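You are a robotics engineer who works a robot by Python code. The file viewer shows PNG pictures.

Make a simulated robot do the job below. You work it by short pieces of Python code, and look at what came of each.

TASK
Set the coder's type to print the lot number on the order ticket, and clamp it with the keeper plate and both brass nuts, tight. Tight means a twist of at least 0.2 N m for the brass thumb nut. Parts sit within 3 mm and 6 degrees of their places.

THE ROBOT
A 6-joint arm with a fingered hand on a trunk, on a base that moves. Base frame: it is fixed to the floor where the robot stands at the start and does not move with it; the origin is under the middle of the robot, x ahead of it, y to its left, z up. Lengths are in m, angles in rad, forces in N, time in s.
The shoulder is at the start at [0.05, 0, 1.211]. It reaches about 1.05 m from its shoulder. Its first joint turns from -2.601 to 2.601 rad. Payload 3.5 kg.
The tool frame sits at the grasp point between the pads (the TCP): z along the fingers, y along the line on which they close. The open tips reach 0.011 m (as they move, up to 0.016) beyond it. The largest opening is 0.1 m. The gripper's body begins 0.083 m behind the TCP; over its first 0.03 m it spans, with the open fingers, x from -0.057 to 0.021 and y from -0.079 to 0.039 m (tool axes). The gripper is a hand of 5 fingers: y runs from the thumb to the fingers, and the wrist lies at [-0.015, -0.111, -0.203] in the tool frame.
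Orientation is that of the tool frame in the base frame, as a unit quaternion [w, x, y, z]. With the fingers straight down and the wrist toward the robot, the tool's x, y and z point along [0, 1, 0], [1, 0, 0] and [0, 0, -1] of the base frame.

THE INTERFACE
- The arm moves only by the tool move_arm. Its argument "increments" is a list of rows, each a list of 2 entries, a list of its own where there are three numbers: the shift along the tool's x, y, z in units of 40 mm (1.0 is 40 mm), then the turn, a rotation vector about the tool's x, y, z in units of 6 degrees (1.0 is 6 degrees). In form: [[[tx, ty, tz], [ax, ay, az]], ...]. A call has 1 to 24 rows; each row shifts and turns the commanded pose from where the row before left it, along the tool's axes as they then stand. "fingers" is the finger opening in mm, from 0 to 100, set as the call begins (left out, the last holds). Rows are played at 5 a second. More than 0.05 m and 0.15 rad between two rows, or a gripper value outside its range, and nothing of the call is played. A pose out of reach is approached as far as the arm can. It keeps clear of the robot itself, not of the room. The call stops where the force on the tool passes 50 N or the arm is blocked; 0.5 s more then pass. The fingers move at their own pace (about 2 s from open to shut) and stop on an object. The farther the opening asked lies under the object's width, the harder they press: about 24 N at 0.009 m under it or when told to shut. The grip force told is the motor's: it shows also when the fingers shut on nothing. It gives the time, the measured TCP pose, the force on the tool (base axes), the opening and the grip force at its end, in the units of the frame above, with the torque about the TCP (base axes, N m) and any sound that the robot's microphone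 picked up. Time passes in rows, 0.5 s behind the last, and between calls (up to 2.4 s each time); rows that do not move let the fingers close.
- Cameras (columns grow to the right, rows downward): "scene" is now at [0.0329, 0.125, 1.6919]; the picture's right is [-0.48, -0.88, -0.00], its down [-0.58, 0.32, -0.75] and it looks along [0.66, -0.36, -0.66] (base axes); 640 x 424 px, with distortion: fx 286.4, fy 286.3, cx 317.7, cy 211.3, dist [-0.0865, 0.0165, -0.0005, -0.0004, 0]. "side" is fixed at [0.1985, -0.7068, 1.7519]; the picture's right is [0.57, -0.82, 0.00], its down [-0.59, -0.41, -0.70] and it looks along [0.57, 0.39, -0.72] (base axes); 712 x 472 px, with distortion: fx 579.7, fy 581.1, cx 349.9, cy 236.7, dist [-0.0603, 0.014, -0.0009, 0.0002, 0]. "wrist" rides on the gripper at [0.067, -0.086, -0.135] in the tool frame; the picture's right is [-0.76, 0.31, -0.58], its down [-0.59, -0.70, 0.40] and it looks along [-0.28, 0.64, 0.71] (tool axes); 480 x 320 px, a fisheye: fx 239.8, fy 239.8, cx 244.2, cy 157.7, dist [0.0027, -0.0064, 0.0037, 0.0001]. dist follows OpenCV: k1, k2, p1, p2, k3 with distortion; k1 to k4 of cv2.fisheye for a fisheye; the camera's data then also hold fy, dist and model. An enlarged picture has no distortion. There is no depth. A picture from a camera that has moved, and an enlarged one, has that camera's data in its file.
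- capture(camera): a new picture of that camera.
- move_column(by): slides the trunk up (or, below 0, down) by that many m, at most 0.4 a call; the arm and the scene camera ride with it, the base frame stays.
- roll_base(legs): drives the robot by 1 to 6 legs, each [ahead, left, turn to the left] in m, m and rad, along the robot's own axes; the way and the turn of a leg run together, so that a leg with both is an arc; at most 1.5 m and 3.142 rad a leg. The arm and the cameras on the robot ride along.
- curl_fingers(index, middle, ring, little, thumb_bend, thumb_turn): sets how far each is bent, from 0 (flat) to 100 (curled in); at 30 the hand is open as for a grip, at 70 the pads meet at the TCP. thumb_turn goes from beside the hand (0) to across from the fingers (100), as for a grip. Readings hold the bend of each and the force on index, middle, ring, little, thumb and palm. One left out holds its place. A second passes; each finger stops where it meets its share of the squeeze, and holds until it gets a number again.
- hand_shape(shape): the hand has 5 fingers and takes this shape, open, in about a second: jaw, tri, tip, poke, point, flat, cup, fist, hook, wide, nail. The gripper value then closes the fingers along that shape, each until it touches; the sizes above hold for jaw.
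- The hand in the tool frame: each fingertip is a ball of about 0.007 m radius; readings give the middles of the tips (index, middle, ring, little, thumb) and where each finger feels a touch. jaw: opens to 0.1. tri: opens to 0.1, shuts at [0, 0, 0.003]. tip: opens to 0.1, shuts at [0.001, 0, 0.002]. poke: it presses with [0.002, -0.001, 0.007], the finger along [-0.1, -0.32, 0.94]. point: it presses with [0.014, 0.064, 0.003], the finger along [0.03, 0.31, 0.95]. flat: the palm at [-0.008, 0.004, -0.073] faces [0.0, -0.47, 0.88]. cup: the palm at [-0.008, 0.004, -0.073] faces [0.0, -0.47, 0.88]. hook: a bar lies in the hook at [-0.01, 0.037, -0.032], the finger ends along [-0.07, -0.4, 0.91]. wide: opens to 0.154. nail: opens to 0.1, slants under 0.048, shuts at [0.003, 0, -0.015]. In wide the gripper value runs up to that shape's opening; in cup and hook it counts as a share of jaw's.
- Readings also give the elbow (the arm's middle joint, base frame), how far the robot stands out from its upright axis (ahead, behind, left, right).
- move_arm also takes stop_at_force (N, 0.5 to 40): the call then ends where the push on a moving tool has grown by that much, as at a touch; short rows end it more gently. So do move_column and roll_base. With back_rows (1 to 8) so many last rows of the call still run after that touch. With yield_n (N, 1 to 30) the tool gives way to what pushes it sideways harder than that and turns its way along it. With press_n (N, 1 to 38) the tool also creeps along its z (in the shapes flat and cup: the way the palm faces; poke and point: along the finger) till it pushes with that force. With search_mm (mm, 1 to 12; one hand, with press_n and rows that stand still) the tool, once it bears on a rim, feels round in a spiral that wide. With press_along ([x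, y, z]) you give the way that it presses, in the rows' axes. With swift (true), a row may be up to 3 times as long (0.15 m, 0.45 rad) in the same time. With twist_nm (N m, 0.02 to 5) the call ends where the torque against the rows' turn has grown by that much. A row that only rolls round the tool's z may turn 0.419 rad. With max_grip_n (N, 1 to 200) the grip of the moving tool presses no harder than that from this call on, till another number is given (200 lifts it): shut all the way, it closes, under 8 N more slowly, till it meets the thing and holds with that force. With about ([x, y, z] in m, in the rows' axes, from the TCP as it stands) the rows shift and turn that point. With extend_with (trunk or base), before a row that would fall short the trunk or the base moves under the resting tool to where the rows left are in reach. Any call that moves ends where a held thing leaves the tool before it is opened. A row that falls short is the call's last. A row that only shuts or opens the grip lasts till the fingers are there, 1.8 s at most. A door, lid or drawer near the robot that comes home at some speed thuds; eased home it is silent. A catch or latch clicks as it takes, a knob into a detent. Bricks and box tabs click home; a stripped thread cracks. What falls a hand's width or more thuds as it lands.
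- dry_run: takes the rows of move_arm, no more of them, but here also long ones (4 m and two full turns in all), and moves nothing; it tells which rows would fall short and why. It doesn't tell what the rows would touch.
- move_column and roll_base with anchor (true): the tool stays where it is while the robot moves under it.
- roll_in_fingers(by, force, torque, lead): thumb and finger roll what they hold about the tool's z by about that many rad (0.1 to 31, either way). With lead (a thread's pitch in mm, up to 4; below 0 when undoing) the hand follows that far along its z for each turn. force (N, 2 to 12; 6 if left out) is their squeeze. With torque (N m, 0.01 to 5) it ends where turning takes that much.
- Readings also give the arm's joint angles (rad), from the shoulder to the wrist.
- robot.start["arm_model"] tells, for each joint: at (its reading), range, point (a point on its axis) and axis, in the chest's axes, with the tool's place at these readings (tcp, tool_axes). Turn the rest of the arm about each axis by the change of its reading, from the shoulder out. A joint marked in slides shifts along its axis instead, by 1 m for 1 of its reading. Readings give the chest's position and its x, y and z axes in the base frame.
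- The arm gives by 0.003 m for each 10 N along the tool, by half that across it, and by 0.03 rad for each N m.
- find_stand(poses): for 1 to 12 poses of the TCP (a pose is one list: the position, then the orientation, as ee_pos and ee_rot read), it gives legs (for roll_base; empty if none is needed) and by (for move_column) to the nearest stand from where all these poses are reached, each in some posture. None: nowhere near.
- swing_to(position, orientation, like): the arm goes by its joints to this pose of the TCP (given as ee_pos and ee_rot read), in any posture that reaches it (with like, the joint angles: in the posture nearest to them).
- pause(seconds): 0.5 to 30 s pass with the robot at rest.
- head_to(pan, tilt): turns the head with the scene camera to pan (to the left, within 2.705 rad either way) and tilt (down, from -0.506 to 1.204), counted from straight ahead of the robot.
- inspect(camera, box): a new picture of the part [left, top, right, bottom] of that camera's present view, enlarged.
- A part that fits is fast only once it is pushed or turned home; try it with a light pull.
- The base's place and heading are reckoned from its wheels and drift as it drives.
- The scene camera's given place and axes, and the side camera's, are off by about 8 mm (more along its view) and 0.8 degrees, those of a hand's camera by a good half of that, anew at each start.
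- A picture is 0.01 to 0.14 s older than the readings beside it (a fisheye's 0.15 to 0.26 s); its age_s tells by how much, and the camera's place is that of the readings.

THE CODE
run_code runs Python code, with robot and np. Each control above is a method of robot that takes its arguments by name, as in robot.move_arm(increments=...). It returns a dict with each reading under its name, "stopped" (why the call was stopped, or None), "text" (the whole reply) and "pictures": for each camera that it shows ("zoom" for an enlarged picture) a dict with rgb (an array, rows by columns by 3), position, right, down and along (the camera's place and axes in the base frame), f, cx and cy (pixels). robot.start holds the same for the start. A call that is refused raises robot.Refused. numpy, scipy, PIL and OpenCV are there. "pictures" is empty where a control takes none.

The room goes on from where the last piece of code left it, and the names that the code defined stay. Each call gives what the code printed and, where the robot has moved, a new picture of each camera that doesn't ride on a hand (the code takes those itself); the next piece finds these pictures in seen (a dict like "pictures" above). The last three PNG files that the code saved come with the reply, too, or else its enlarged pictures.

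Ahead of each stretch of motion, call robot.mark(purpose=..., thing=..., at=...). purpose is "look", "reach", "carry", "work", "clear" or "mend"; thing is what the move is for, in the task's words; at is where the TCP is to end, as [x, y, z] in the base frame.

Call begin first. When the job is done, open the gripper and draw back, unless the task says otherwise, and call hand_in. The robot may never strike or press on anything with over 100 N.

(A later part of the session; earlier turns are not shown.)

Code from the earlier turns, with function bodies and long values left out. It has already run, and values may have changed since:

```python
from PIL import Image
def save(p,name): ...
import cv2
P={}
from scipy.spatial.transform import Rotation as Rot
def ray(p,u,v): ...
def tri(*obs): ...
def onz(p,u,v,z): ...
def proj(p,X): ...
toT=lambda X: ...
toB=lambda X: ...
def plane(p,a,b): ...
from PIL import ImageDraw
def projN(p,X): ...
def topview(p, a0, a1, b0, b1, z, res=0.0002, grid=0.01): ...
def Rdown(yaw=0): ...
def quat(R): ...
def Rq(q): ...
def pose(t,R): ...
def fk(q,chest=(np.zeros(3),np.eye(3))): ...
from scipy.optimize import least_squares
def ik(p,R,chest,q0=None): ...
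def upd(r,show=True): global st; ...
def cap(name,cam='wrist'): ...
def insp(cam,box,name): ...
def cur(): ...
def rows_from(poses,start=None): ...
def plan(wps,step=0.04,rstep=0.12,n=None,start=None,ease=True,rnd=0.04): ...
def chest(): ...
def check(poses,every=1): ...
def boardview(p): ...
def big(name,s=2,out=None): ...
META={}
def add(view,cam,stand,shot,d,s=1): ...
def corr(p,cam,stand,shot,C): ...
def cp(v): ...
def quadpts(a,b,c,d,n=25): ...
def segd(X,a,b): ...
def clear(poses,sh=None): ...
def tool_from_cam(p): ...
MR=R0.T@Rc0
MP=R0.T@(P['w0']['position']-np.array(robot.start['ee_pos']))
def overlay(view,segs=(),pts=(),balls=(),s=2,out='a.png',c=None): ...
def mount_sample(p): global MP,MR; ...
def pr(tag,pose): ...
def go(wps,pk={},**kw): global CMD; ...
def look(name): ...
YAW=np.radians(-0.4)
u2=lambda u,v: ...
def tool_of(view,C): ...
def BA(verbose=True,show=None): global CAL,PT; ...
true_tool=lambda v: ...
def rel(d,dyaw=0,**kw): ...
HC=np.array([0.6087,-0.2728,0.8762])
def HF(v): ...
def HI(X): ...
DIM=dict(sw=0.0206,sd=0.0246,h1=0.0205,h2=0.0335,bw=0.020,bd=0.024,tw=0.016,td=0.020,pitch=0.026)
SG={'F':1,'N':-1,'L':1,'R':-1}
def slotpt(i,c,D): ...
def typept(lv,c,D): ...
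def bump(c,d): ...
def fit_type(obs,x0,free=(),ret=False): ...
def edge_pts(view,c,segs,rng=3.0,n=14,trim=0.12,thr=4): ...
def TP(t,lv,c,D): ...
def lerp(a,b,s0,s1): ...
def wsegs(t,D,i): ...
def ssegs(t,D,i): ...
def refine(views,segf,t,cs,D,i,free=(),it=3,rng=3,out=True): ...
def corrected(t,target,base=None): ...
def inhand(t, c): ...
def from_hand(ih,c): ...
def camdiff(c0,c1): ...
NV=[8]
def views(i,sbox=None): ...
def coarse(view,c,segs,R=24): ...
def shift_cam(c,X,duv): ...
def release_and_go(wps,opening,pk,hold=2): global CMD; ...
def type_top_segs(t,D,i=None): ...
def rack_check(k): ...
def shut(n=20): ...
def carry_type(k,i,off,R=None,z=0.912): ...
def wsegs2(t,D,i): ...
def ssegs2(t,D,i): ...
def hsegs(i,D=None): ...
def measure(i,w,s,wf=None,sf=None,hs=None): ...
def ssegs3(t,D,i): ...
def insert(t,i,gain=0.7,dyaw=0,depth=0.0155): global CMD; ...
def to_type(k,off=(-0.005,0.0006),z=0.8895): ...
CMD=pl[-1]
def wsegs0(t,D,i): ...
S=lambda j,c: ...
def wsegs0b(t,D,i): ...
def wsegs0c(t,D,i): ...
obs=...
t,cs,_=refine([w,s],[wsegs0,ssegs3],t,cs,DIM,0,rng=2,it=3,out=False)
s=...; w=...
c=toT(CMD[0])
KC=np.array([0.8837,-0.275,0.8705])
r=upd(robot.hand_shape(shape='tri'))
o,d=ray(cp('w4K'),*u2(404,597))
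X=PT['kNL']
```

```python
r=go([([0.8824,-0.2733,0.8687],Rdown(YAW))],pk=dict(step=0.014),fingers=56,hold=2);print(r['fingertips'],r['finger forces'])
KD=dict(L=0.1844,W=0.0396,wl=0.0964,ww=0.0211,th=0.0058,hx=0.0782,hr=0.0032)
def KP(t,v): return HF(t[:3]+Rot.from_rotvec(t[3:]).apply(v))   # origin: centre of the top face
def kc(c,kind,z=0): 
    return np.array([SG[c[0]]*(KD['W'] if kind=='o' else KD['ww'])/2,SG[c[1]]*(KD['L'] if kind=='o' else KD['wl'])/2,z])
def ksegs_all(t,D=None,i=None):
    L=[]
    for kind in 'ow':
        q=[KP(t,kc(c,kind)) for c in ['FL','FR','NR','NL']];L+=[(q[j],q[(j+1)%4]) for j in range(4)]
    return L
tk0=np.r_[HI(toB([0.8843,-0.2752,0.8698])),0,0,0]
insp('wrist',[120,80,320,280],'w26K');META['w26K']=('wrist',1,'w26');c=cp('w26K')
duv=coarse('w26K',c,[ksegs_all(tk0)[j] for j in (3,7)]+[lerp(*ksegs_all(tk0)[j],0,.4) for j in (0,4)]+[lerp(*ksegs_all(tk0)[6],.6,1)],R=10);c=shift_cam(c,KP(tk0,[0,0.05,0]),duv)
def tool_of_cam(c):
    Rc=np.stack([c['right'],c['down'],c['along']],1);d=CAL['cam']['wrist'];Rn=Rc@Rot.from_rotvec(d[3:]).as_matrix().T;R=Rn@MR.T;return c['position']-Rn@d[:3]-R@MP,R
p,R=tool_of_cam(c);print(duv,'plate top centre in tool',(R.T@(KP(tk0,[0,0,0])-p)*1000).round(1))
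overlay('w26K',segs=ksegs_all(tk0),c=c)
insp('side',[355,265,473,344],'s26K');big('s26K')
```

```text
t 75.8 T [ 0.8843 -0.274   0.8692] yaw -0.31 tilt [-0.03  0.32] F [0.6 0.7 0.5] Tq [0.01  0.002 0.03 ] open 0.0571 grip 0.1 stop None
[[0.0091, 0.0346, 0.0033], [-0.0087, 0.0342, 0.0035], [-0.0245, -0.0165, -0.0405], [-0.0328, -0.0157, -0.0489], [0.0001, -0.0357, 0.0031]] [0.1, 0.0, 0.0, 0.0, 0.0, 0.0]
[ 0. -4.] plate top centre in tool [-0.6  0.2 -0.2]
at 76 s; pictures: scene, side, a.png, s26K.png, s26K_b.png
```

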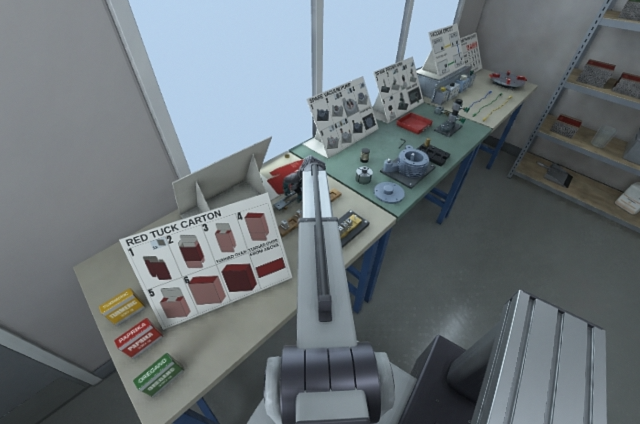

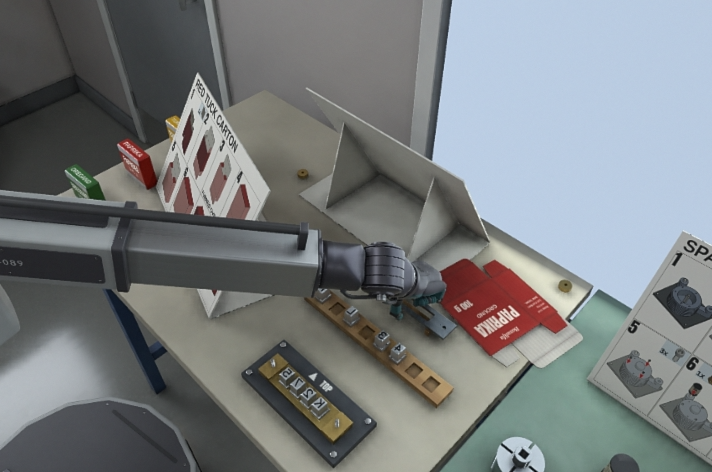

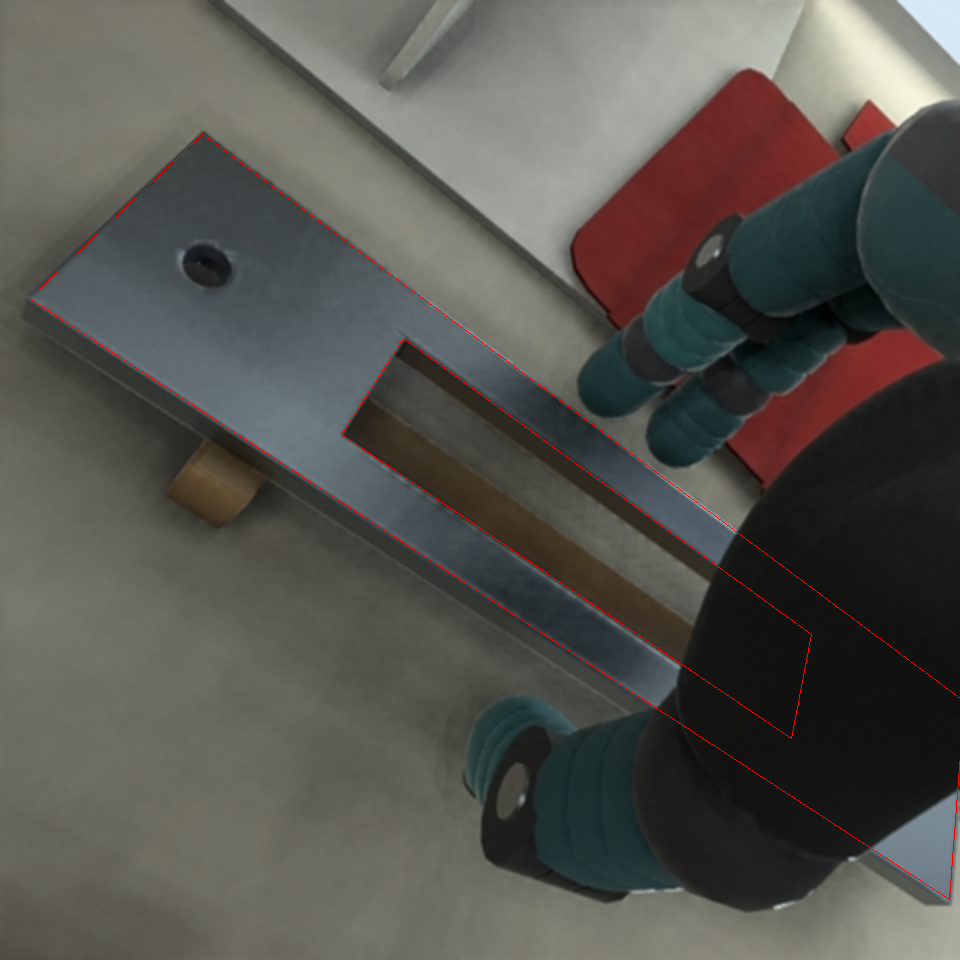

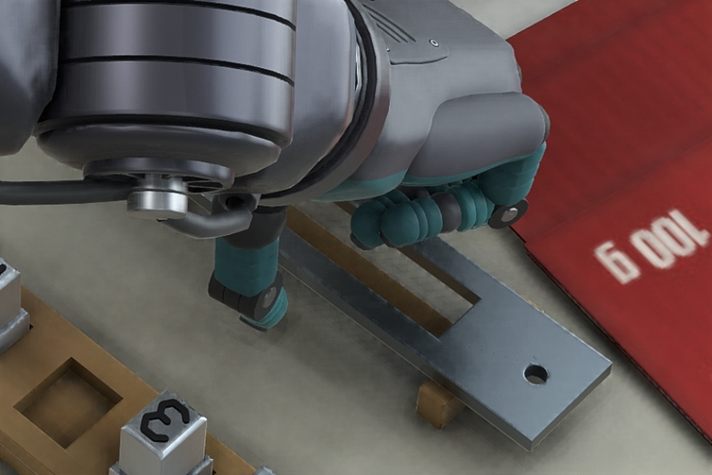

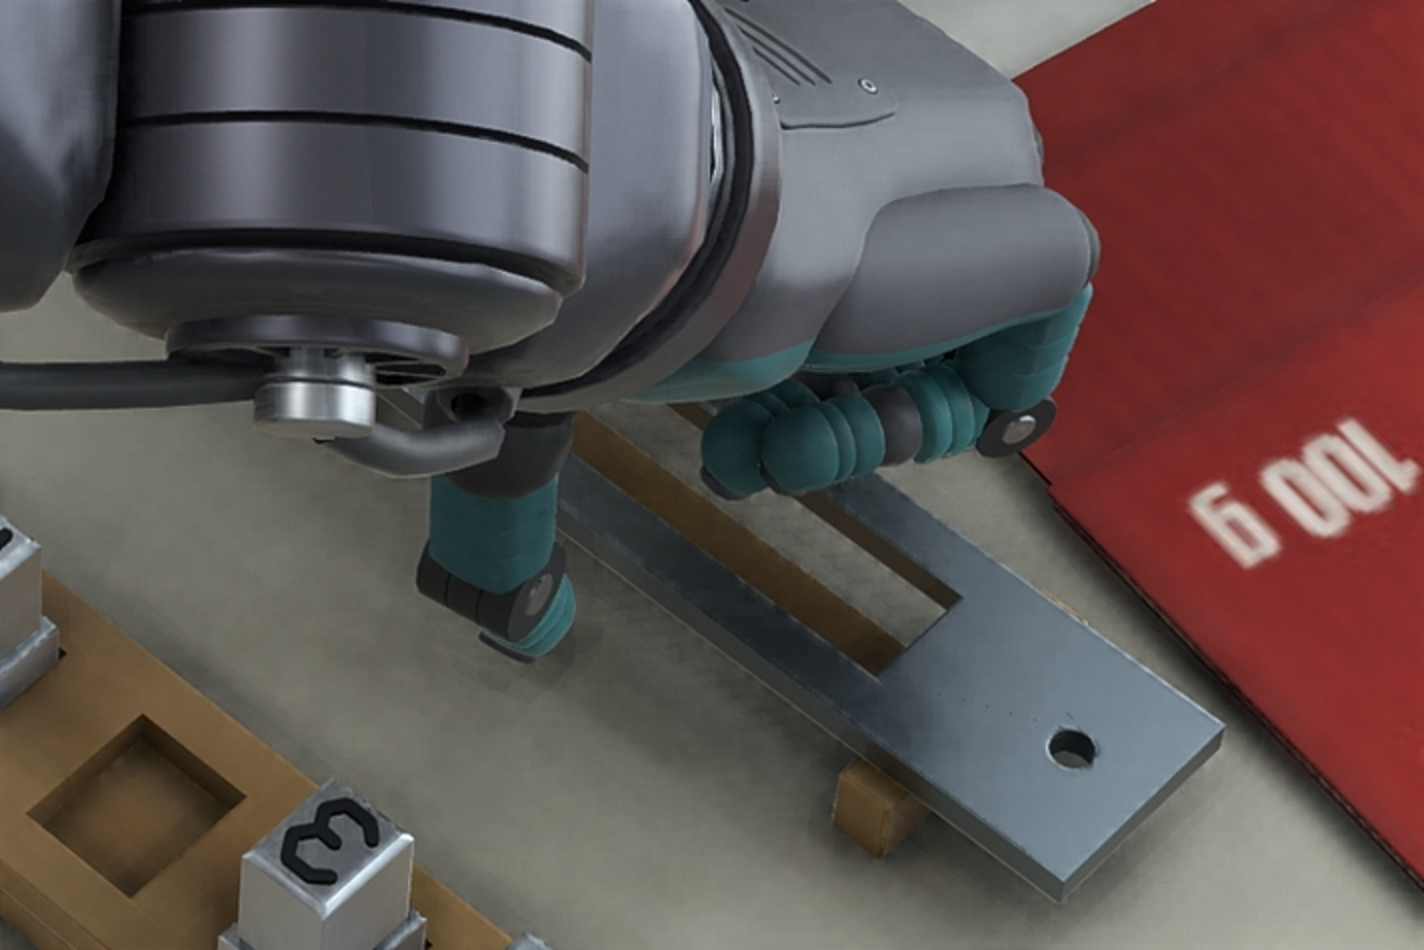

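```python
r=shut(20);print(r['fingertips'])
insp('wrist',[120,80,320,280],'w27K');META['w27K']=('wrist',1,'w27');overlay('w27K',segs=ksegs_all(tk0),c=bump(cp('w27K'),camdiff(cp('w26K'),c)))
```

```text
t 77.3 T [ 0.8844 -0.2739  0.8691] yaw -0.31 tilt [-0.03  0.32] F [ 0.2  0.5 -1.2] Tq [-0.003  0.02  -0.01 ] open 0.0349 grip 20.0 stop None
[6.9, 6.9, 0.0, 0.1, 13.6, 0.1] [[0.008, 0.017, 0.0038], [-0.0092, 0.0181, 0.0043], None, None, [0.0004, -0.0228, 0.0027]]
[[0.0076, 0.0223, 0.0045], [-0.0093, 0.0217, 0.0044], [-0.0238, -0.0167, -0.0426], [-0.0331, -0.0162, -0.0508], [0.0004, -0.0276, 0.003]]
at 77 s; pictures: scene, side, w27K.png, a.png
```

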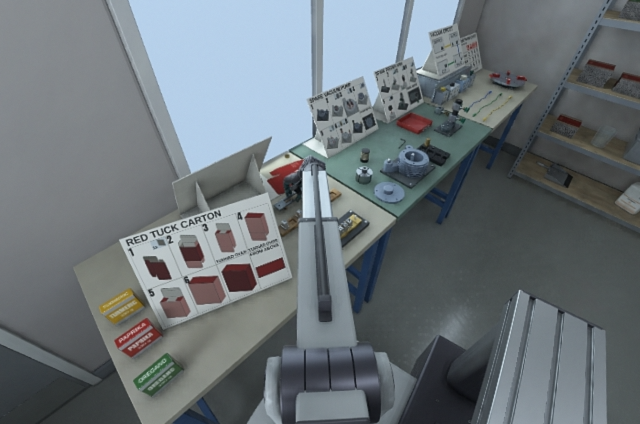

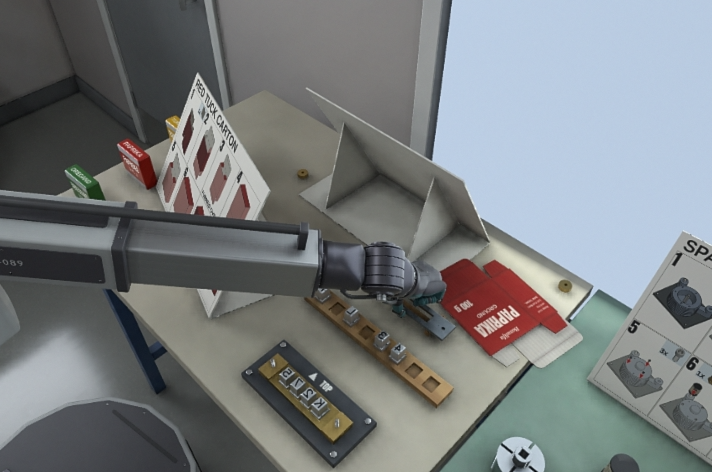

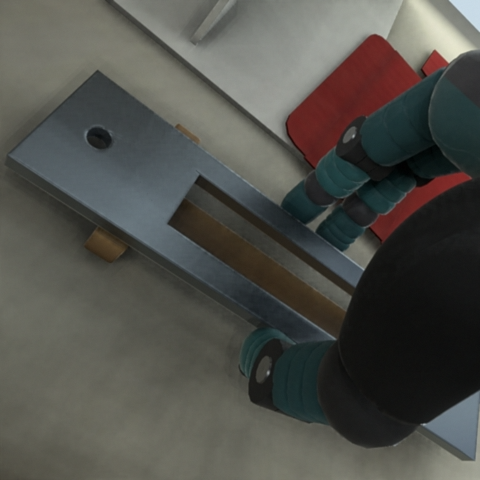

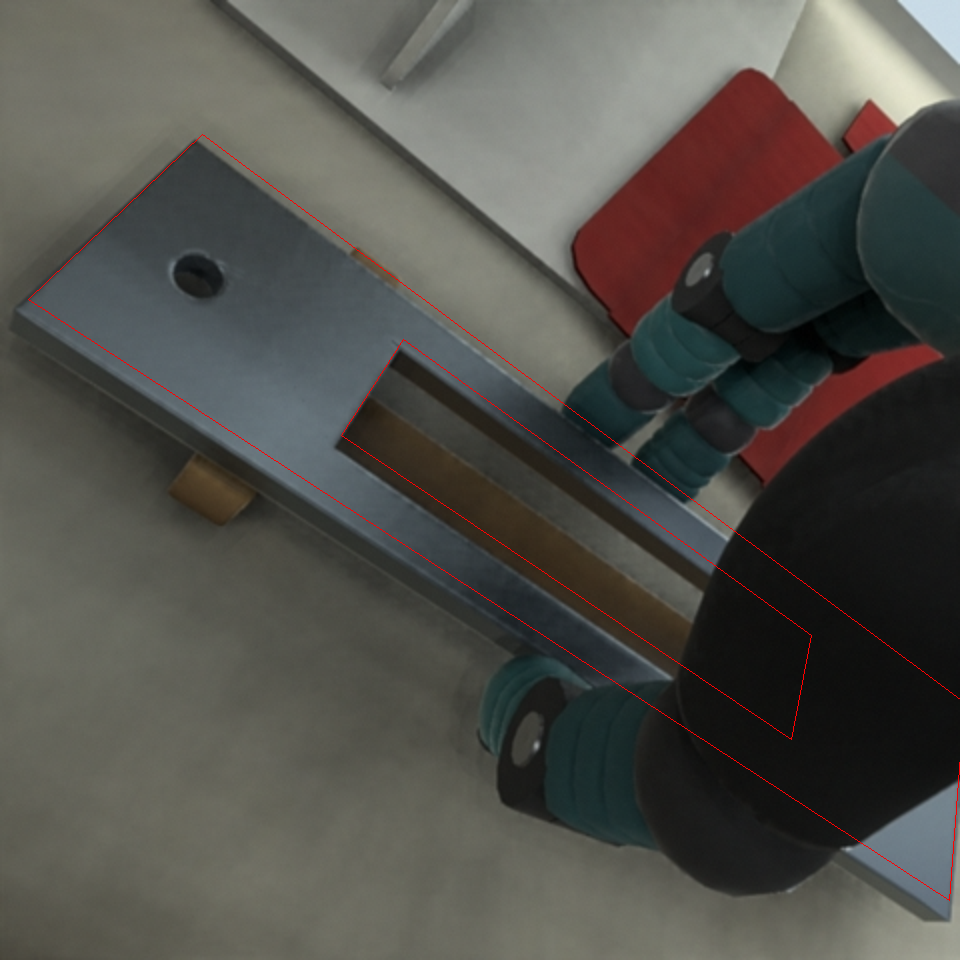

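```python
robot.mark(purpose='carry',thing='keeper plate',at=list(map(float,toB([0.611,-0.272,0.885]))))
c=toT(CMD[0])
r=go([([c[0],c[1],0.94],Rdown(YAW)),([0.6097,-0.271,0.94],Rdown(YAW)),([0.6097,-0.271,0.915],Rdown(YAW))],pk=dict(step=0.024,rnd=0.03),hold=2);print(r['finger forces'],r['touch'])
def kviews():
    n=NV[0]=max(NV[0],28);NV[0]+=1;w='w%dK'%n;s='s%dK'%n;w2='w%dL'%n
    insp('wrist',[120,80,320,280],w);insp('wrist',[115,85,235,205],w2);META[w]=META[w2]=('wrist',1,'w%d'%n)
    insp('side',[250,350,368,444],s);META[s]=('side',0,'S');return w,w2,s
w,w2,s=kviews();big(w);big(w2);big(s)
```

```text
t 81.6 T [ 0.6113 -0.2724  0.9174] yaw -0.31 tilt [-0.03  0.32] F [-0.1 -0.2 -1.8] Tq [ 0.003 -0.02   0.03 ] open 0.0289 grip 19.9 stop None
[9.2, 9.9, 0.1, 0.1, 19.2, 0.0] [[0.0093, 0.0171, 0.0039], [-0.0086, 0.0163, 0.0038], None, None, [0.0005, -0.0231, 0.003]]
at 82 s; pictures: scene, side, w28K_b.png, w28L_b.png, s28K_b.png
```

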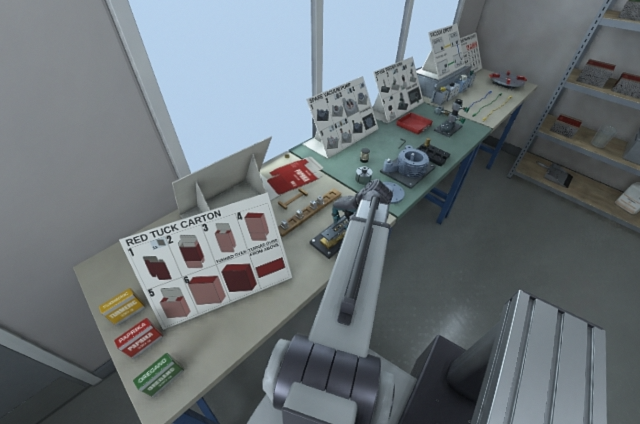

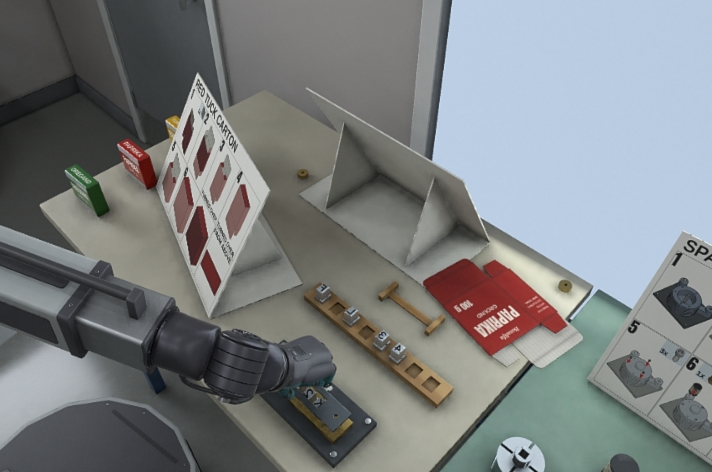

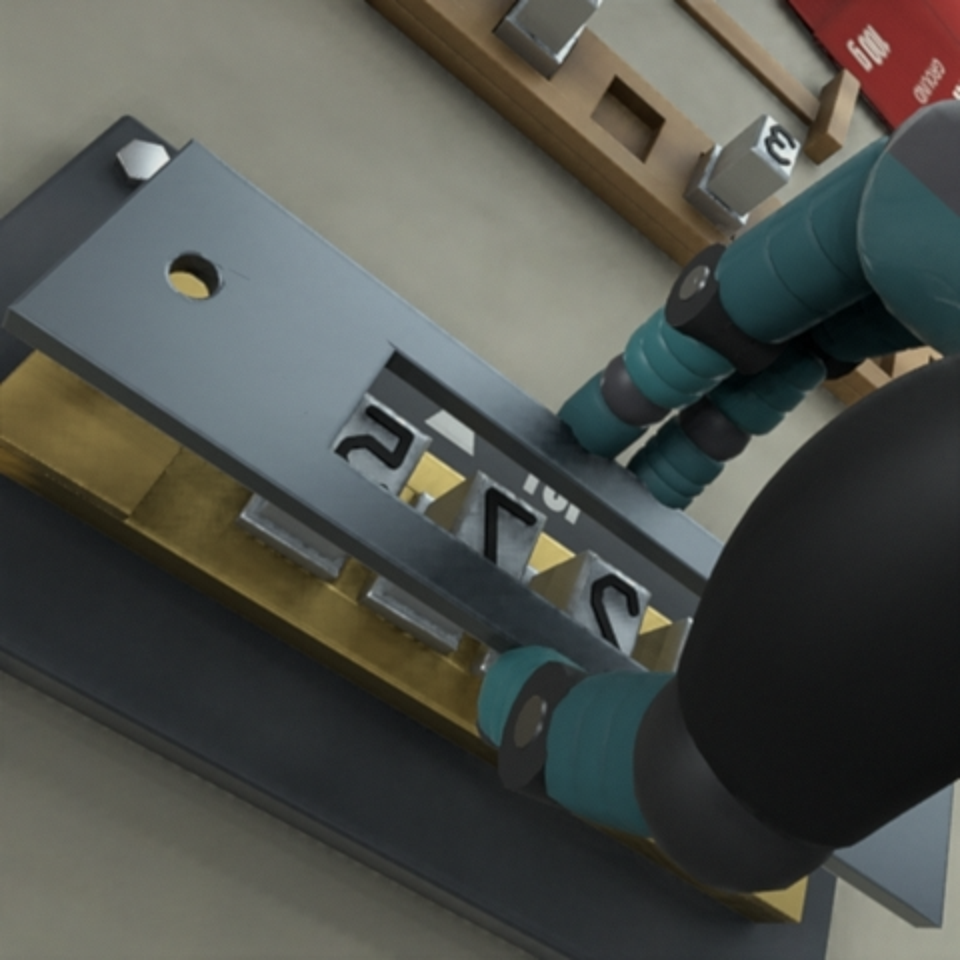

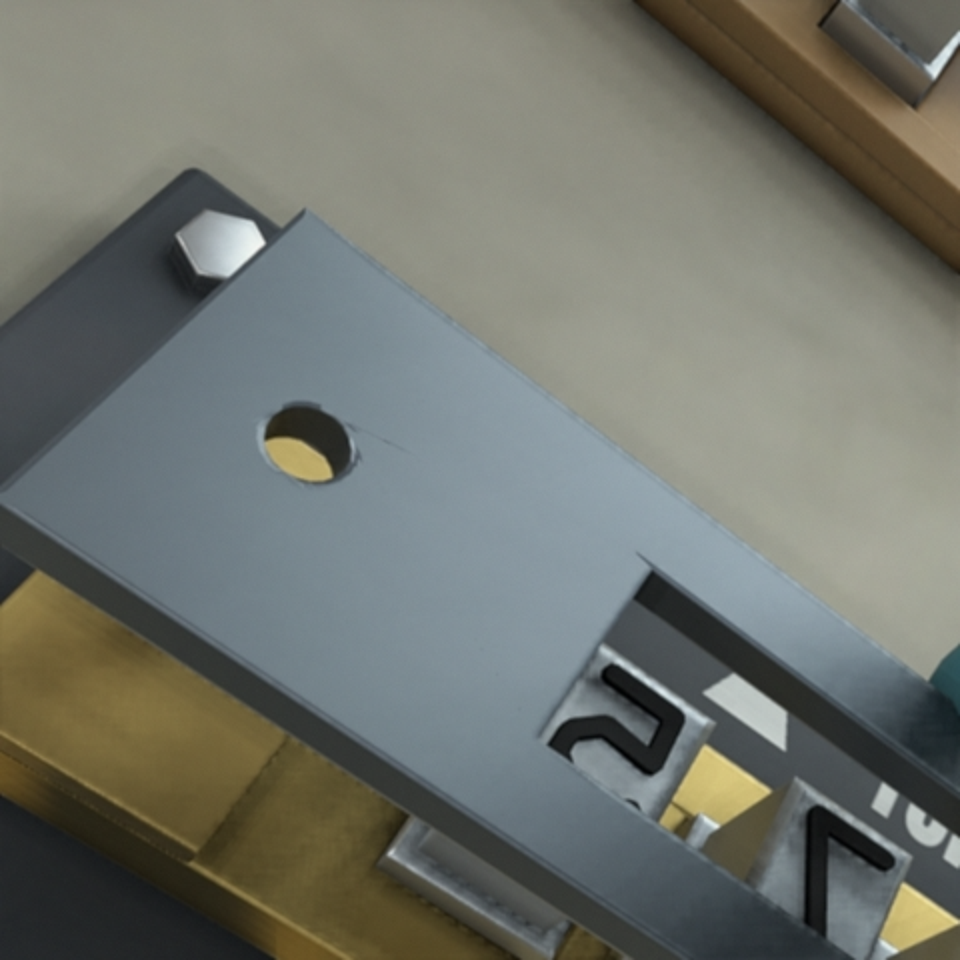

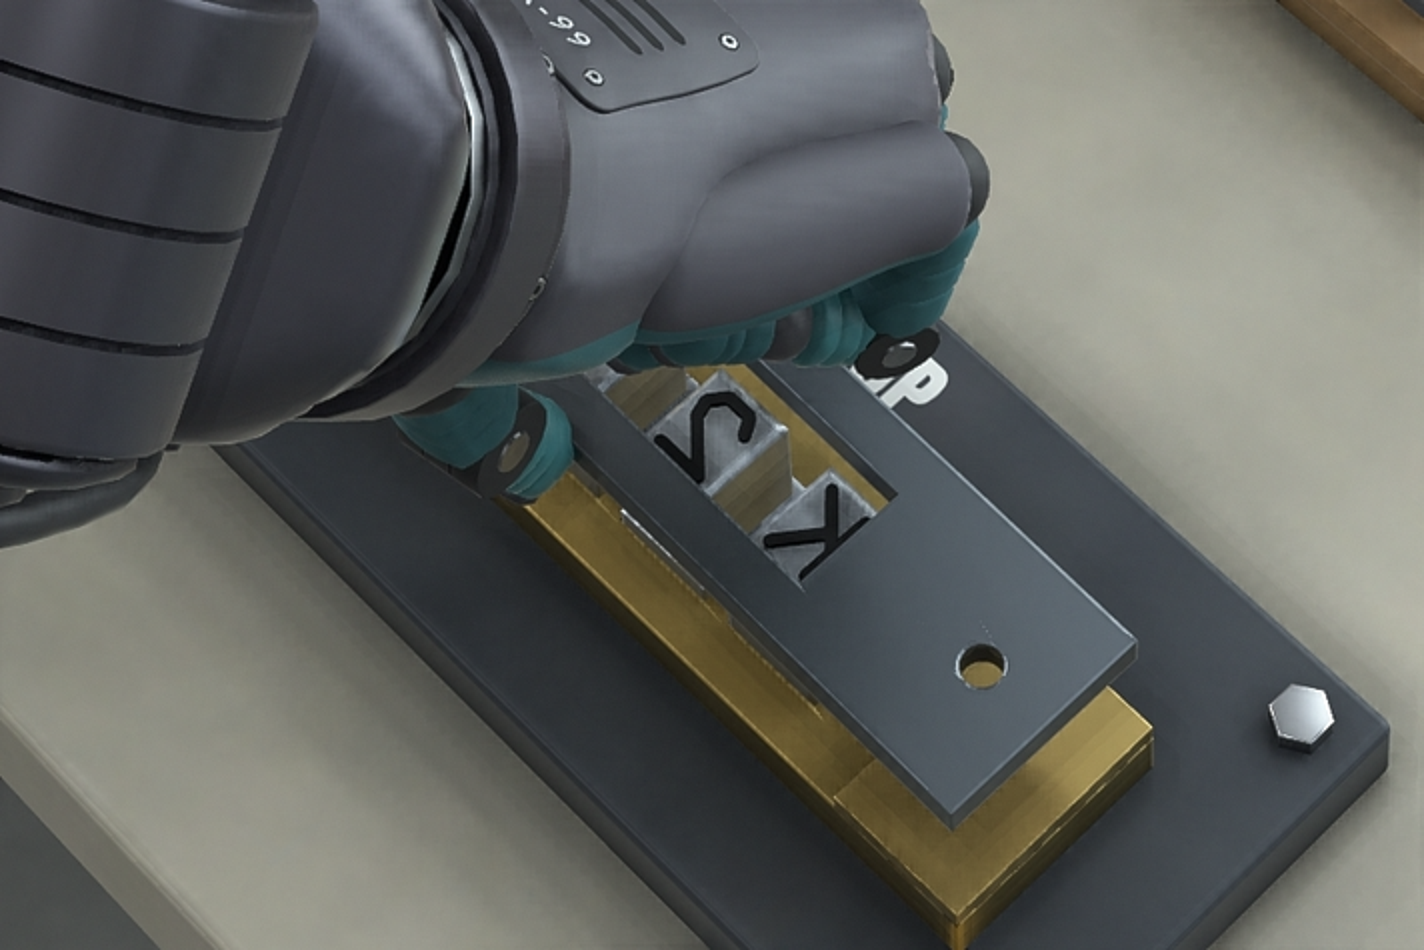

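```python
HC=np.array([0.6087,-0.27275,0.8759])
print({k:(HI(PT[k])*1000).round(1) for k in ['stL','stR','s0FL','s0NL','s3FR','s3NR','pLFL','pLNL','pRFR','pRNR','bFL','bFR','bNL','bNR']})
ZT=0.0238
def hpt(k):
    if k in PT: return PT[k]
    return HF([SG[k[2]]*0.010,(1.5-int(k[1]))*0.026+SG[k[3]]*0.008,ZT])   # T0FL...
def kpt(k,t):
    if k[:2]=='kh': return KP(t,[0,SG[k[2]]*KD['hx'],0])
    return KP(t,kc(k[2:],k[1]))
def fit_keeper(obs,x0):
    views=list(obs);groups=sorted({META[v][2] for v in views})
    def res(x,det=False):
        o=[];dd={}
        for v in views:
            g=groups.index(META[v][2]);c=bump(cp(v),x[6+6*g:12+6*g])
            for k,uv in obs[v].items():
                e=projN(c,kpt(k,x[:6]) if k[0]=='k' else hpt(k))-np.array(u2(*uv));o.append(e/(0.6 if k[0]=='k' else 1.0));dd[v+':'+k]=e.round(1)
        if det: return dd
        return np.r_[np.concatenate(o),x[6:]/np.tile([.001]*3+[.002]*3,len(groups))]
    s=least_squares(res,np.r_[x0,np.zeros(3+6*len(groups))],x_scale=1e-3,loss='soft_l1',f_scale=1.5);t=s.x[:6];sd=np.sqrt(np.diag(np.linalg.inv(s.jac.T@s.jac)))
    print('top centre mm',(t[:3]*1000).round(2),'sd',(sd[:3]*1000).round(2),'rot deg',np.degrees(t[3:]).round(2),np.degrees(sd[3:6]).round(2));print({k:e for k,e in res(s.x,True).items() if np.abs(e).max()>1})
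    for c in 'LR': print('hole',c,(HI(kpt('kh'+c,t))*1000).round(2),'stud',(HI(PT['st'+c])*1000).round(2))
    return t,{v:bump(cp(v),s.x[6+6*groups.index(META[v][2]):][:6]) for v in views}
obs={w:dict(koFL=(194,140),koNL=(9,307),kwFL=(394,349),kwNL=(332,449),khL=(195,276),koNR=(942,919),bFL=(145,158),pRNR=(801,919),T0FL=(367,393),T0FR=(433,436),T1FL=(481,473),T1FR=(548,517),T2FL=(590,550),T2FR=(652,593)),
 w2:dict(koFL=(305,208),kwFL=(655,566),kwNL=(540,738),khL=(307,443),bFL=(221,245),T0FL=(603,644),T0FR=(715,721),T1FL=(801,779),T1FR=(913,856)),
 s:dict(koFR=(1138,641),koNR=(951,811),kwFR=(898,493),kwNR=(800,582),khR=(982,666),bFR=(1302,713),pRFR=(1152,731),pRNR=(957,924),T2FR=(789,428),T3FL=(829,468),T2FL=(723,370))}
tk,kcs=fit_keeper(obs,[0,0,0.04])
```

```text
{'stL': array([ 0.1, 78.3, 23.9]), 'stR': array([ -0.1, -78.1,  23.5]), 's0FL': array([12.4, 49.2, -0.1]), 's0NL': array([-12.1,  49. ,  -0.5]), 's3FR': array([ 12.2, -49.2,   0.3]), 's3NR': array([-11.9, -49.5,   0.1]), 'pLFL': array([22.3, 92.3,  3.5]), 'pLNL': array([-22.4,  92.2,   4.2]), 'pRFR': array([ 21.6, -92.2,   3.5]), 'pRNR': array([-22.1, -92.3,   3.1]), 'bFL': array([ 44. , 104.6,  -5.7]), 'bFR': array([  43.7, -104.3,   -6.1]), 'bNL': array([-34.3, 104.4,  -5.3]), 'bNR': array([ -34.4, -104.1,   -6. ])}
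top centre mm [-1.2  -0.04 39.96] sd [0.21 0.12 0.31] rot deg [ 0.51 -0.33 -0.46] [0.19 0.5  0.14]
{'w28K:koFL': array([-1.1, -0.9]), 'w28K:T0FL': array([-2.9, -1.6]), 'w28K:T0FR': array([1.1, 2.5]), 'w28K:T2FL': array([-0.8, -1.4]), 'w28K:T2FR': array([-0.4, -1.2]), 'w28L:kwFL': array([-1.4,  0.9]), 'w28L:khL': array([1.6, 0.4]), 'w28L:bFL': array([ 3.1, -0.3]), 'w28L:T0FL': array([-4.3, -2.7]), 'w28L:T0FR': array([3.1, 2.7]), 'w28L:T1FL': array([-2., -0.]), 'w28L:T1FR': array([0.3, 1.9]), 's28K:pRNR': array([ 0.1, -2.5]), 's28K:T2FR': array([0.2, 1.3]), 's28K:T3FL': array([1.3, 0.9])}
hole L [-0.58 78.16 40.66] stud [ 0.11 78.29 23.94]
hole R [ -1.83 -78.23  39.26] stud [ -0.14 -78.13  23.52]
at 82 s; pictures: none, as the robot has not moved
```

```python
cS=cp('s25H')
tops={0:[(521,208),(581,261),(493,333),(433,279)],1:[(619,300),(685,354),(599,431),(535,374)],2:[(722,399),(785,453),(699,530),(634,473)],3:[(826,491),(891,551),(803,627),(738,568)]}
for i,q in tops.items():
    X=np.array([HI(onz(cS,*u2(*uv),HC[2]+ZT)) for uv in q])*1000;print(i,X[:,:2].round(1).tolist(),'centre',X.mean(0).round(2))
for v,d in ((w2,{'T0FL':(603,644),'T0FR':(715,721),'T1FL':(801,779),'T1FR':(913,856)}),(w,{'T2FL':(590,550),'T2FR':(652,593)})):
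    for k,uv in d.items(): print(k,(HI(onz(kcs[v],*u2(*uv),HC[2]+ZT))*1000).round(1))
def htop(c,view,z,a=0.03,b=0.1,res=0.00015):
    A=np.arange(a,-a,-res);B=np.arange(b,-b,-res);aa,bb=np.meshgrid(A,B,indexing='ij');X=HF(np.stack([aa,bb,aa*0+z],-1));uv=projN(c,X).astype(np.float32)
    im=Image.fromarray(cv2.remap(np.asarray(P[view]['rgb']).astype(np.uint8),uv[...,0],uv[...,1],cv2.INTER_CUBIC));d=ImageDraw.Draw(im);f=lambda x,y:((b-y)/res,(a-x)/res)
    d.rectangle([f(KD['ww']/2,KD['wl']/2),f(-KD['ww']/2,-KD['wl']/2)],outline=(255,0,0))
    for sg in(1,-1): d.ellipse([f(0.0035,sg*KD['hx']+0.0035),f(-0.0035,sg*KD['hx']-0.0035)],outline=(255,0,0))
    return im
htop(cS,'s25H',ZT).save('a.png')
```

```text
0 [[10.3, 48.1], [10.6, 32.5], [-9.6, 32.8], [-10.0, 48.4]] centre [ 0.31 40.46 23.8 ]
1 [[10.1, 21.9], [11.0, 5.9], [-9.3, 5.5], [-9.8, 21.6]] centre [ 0.5  13.73 23.8 ]
2 [[9.6, -5.1], [10.2, -20.4], [-9.9, -20.5], [-10.5, -4.7]] centre [ -0.13 -12.69  23.8 ]
3 [[10.2, -30.6], [10.2, -46.6], [-9.7, -46.0], [-10.0, -30.4]] centre [  0.17 -38.38  23.8 ]
T0FL [10.1 46.  23.8]
T0FR [10.1 31.9 23.8]
T1FL [10.3 20.6 23.8]
T1FR [10.3  5.2 23.8]
T2FL [ 9.7 -5.5 23.8]
T2FR [  9.7 -21.3  23.8]
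at 82 s; pictures: a.png
```

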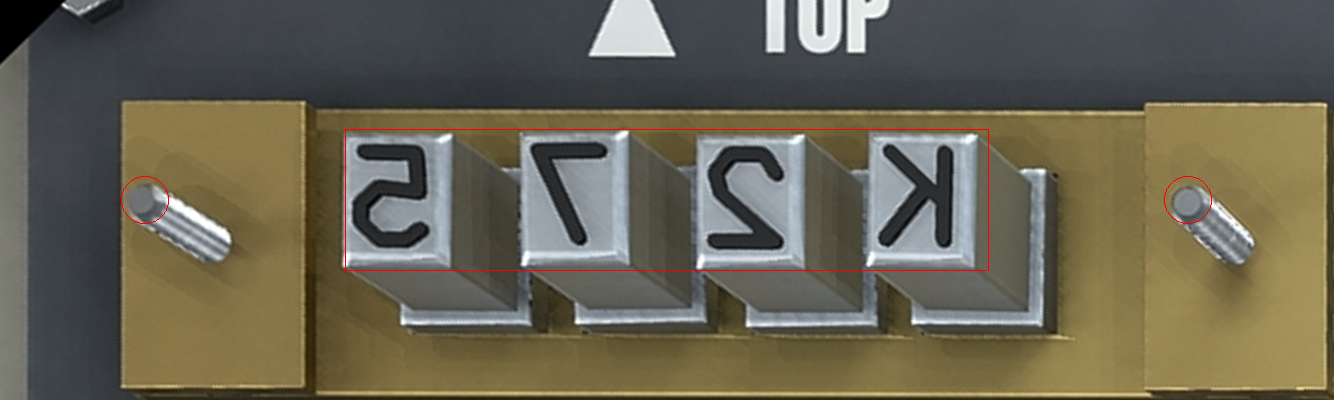

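```python
tk[4]*=0.5
r=go([corrected(tk,[0.0,0.0003,0.0325])],pk=dict(n=3),hold=2);print(r['finger forces'])
w,w2,s=kviews();big(w);big(w2);big(s)
```

```text
t 82.6 T [ 0.6127 -0.2722  0.9106] yaw 0.02 tilt [-0.19 -0.59] F [-0.8 -0.3 -1.1] Tq [0.016 0.023 0.   ] open 0.0289 grip 19.9 stop None
[9.3, 9.9, 0.2, 0.1, 19.2, 0.1]
at 83 s; pictures: scene, side, w29K_b.png, w29L_b.png, s29K_b.png
```

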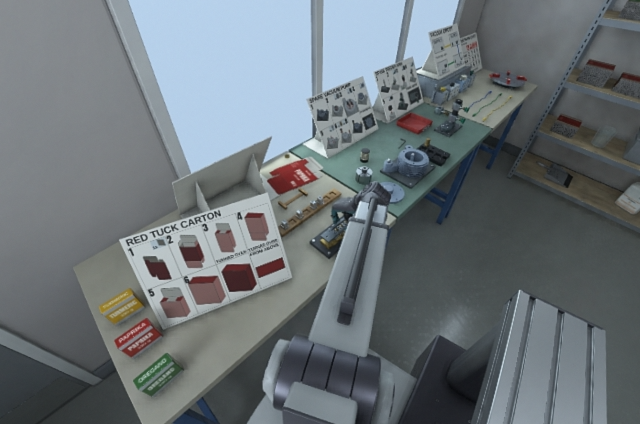

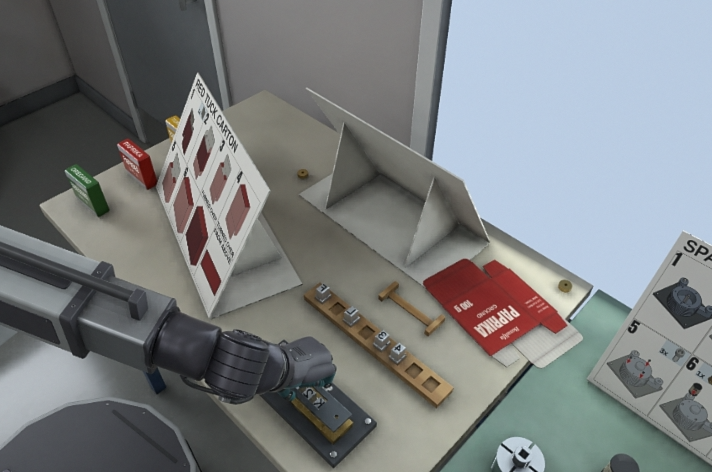

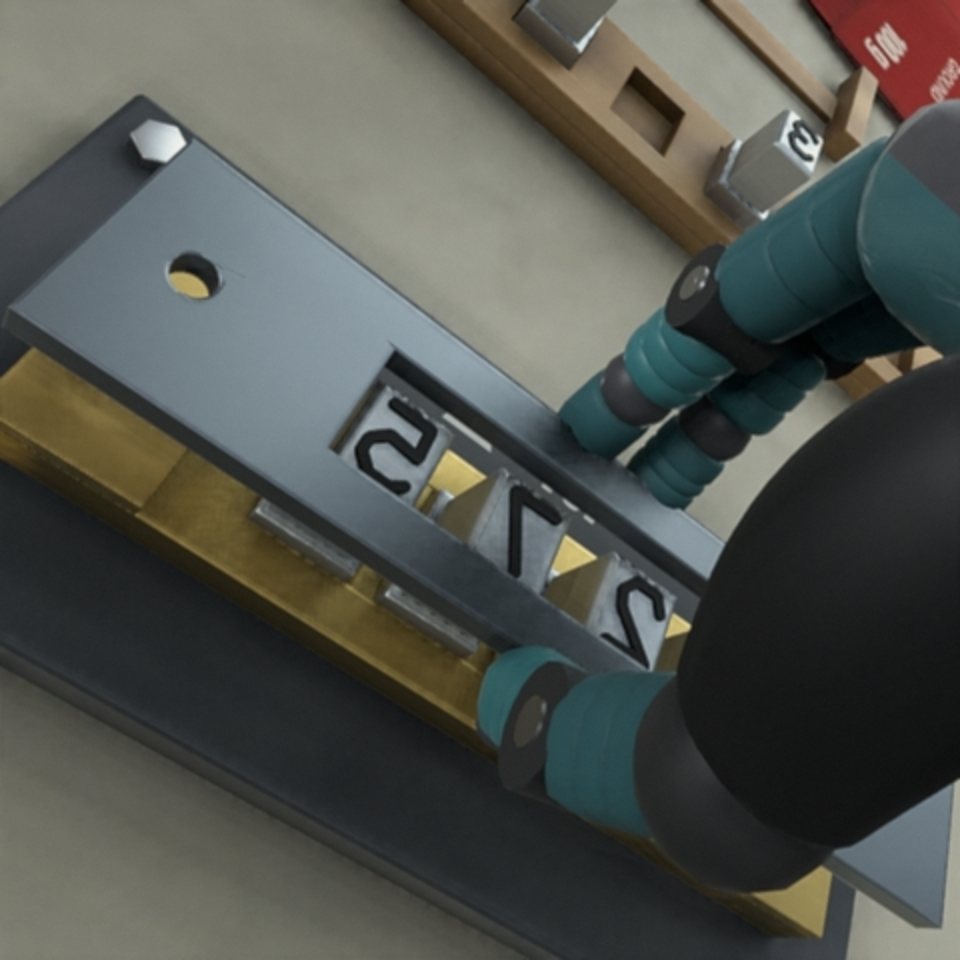

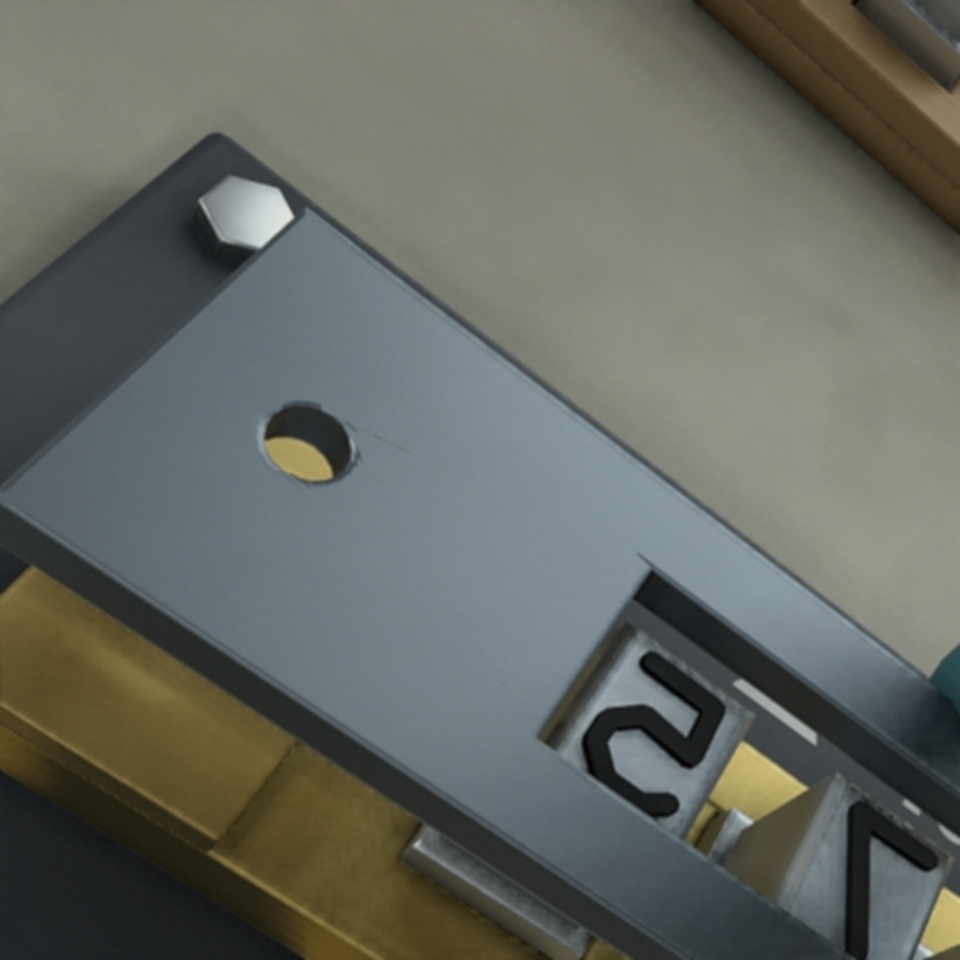

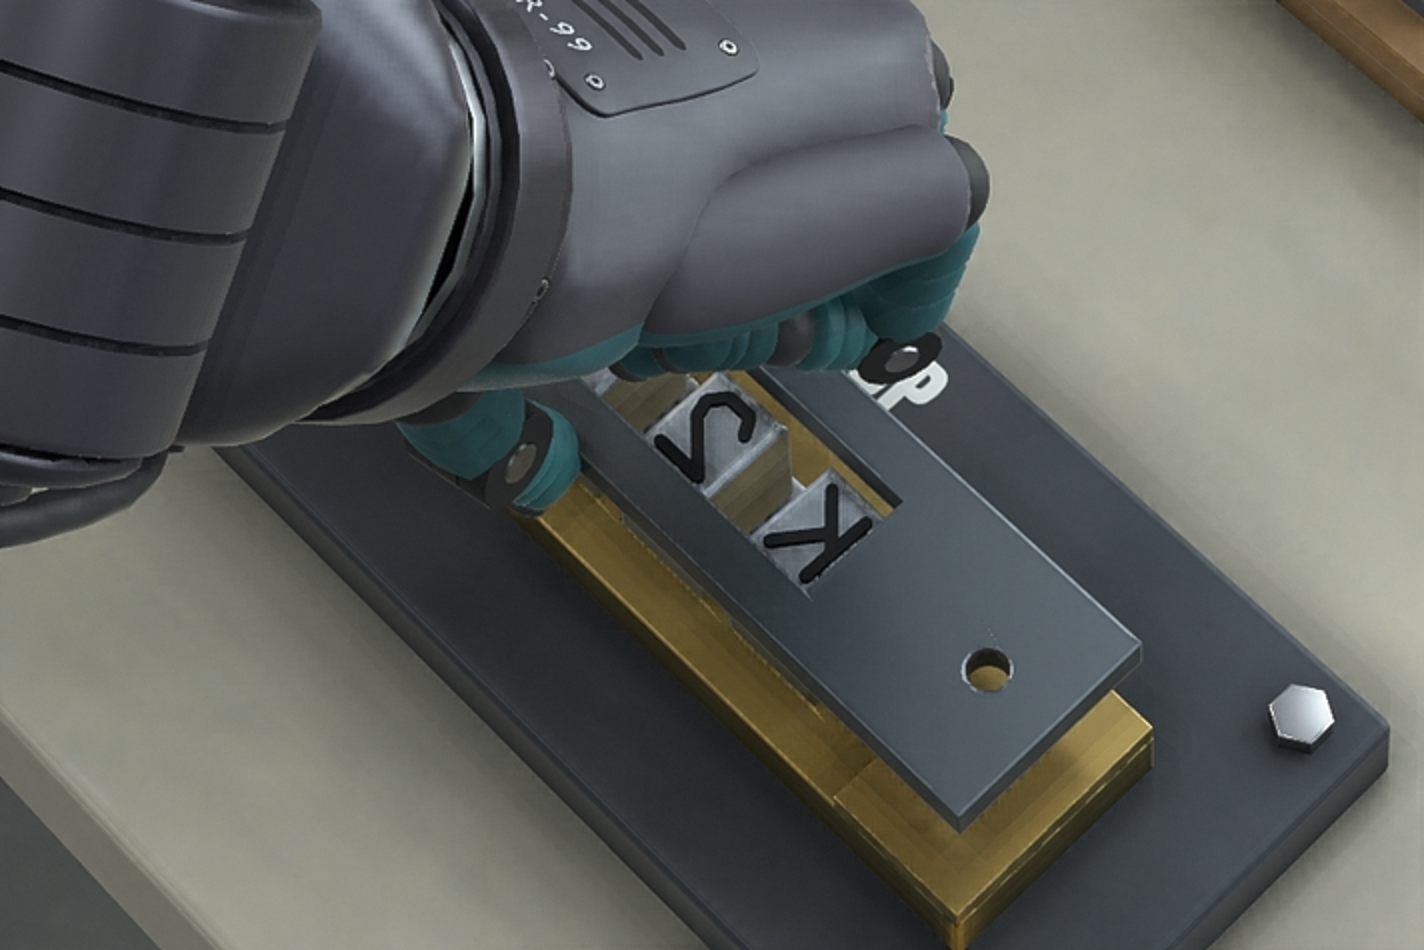

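```python
ZT=0.0243
TOFF={0:(0.1,0.7),1:(0.3,0.1),2:(-0.3,-0.2),3:(0,0.1)}
def hpt(k):
    if k in PT: return PT[k]
    i=int(k[1]);return HF([SG[k[2]]*0.010+TOFF[i][0]*1e-3,(1.5-i)*0.026+SG[k[3]]*0.008+TOFF[i][1]*1e-3,ZT])
obs={w:dict(koFL=(194,140),koNL=(9,307),kwFL=(394,349),kwNL=(332,449),khL=(195,276),koNR=(942,919),bFL=(159,140),pRNR=(822,935),T0FL=(385,384),T0FR=(455,431),T1FL=(503,469),T1FR=(574,516),T2FL=(616,552),T2FR=(678,596)),
 w2:dict(koFL=(305,208),kwFL=(655,566),kwNL=(540,738),khL=(307,443),bFL=(246,212),T0FL=(631,624),T0FR=(753,711),T1FL=(838,773),T1FR=(956,855)),
 s:dict(koFR=(1142,644),koNR=(959,817),kwFR=(904,501),kwNR=(808,592),khR=(987,670),bFR=(1302,713),pRFR=(1152,731),pRNR=(957,924),T2FR=(789,428),T3FL=(829,468),T2FL=(723,370))}
tk,kcs=fit_keeper(obs,[0,0,0.033])
def ksegs_b(t): 
    q=[KP(t,kc(c,'w',-KD['th'])) for c in ['FL','FR','NR','NL']];return ksegs_all(t)+[(q[j],q[(j+1)%4]) for j in range(4)]
TT=[hpt('T%d%s'%(i,c)) for i in range(4) for c in ['FL','FR','NR','NL']]+[PT['stL'],PT['stR']]
overlay(w2,segs=ksegs_b(tk),pts=TT,c=kcs[w2],out='a.png');overlay(s,segs=ksegs_b(tk),pts=TT,c=kcs[s],out='b.png')
```

```text
top centre mm [ 0.58  1.19 32.54] sd [0.19 0.11 0.28] rot deg [-0.3  -0.55 -0.02] [0.18 0.46 0.12]
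{'w29K:kwNL': array([-1.1, -0.7]), 'w29K:koNR': array([-0.2,  1.2]), 'w29K:T0FL': array([-2.6, -2.9]), 'w29K:T1FL': array([ 0.3, -1.1]), 'w29L:kwFL': array([-1.4,  1.1]), 'w29L:khL': array([1.6, 0.4]), 'w29L:bFL': array([1.2, 0.5]), 'w29L:T0FL': array([-2.4, -2.6]), 'w29L:T0FR': array([1.3, 0.8]), 'w29L:T1FL': array([ 0.1, -1.3]), 's29K:bFR': array([-0.7,  1.2]), 's29K:pRNR': array([ 0.2, -1.8]), 's29K:T2FR': array([-0.1,  2.2]), 's29K:T3FL': array([1.1, 0.6])}
hole L [ 0.6  79.39 32.13] stud [ 0.11 78.29 23.94]
hole R [  0.55 -77.01  32.94] stud [ -0.14 -78.13  23.52]
at 83 s; pictures: a.png, b.png
```

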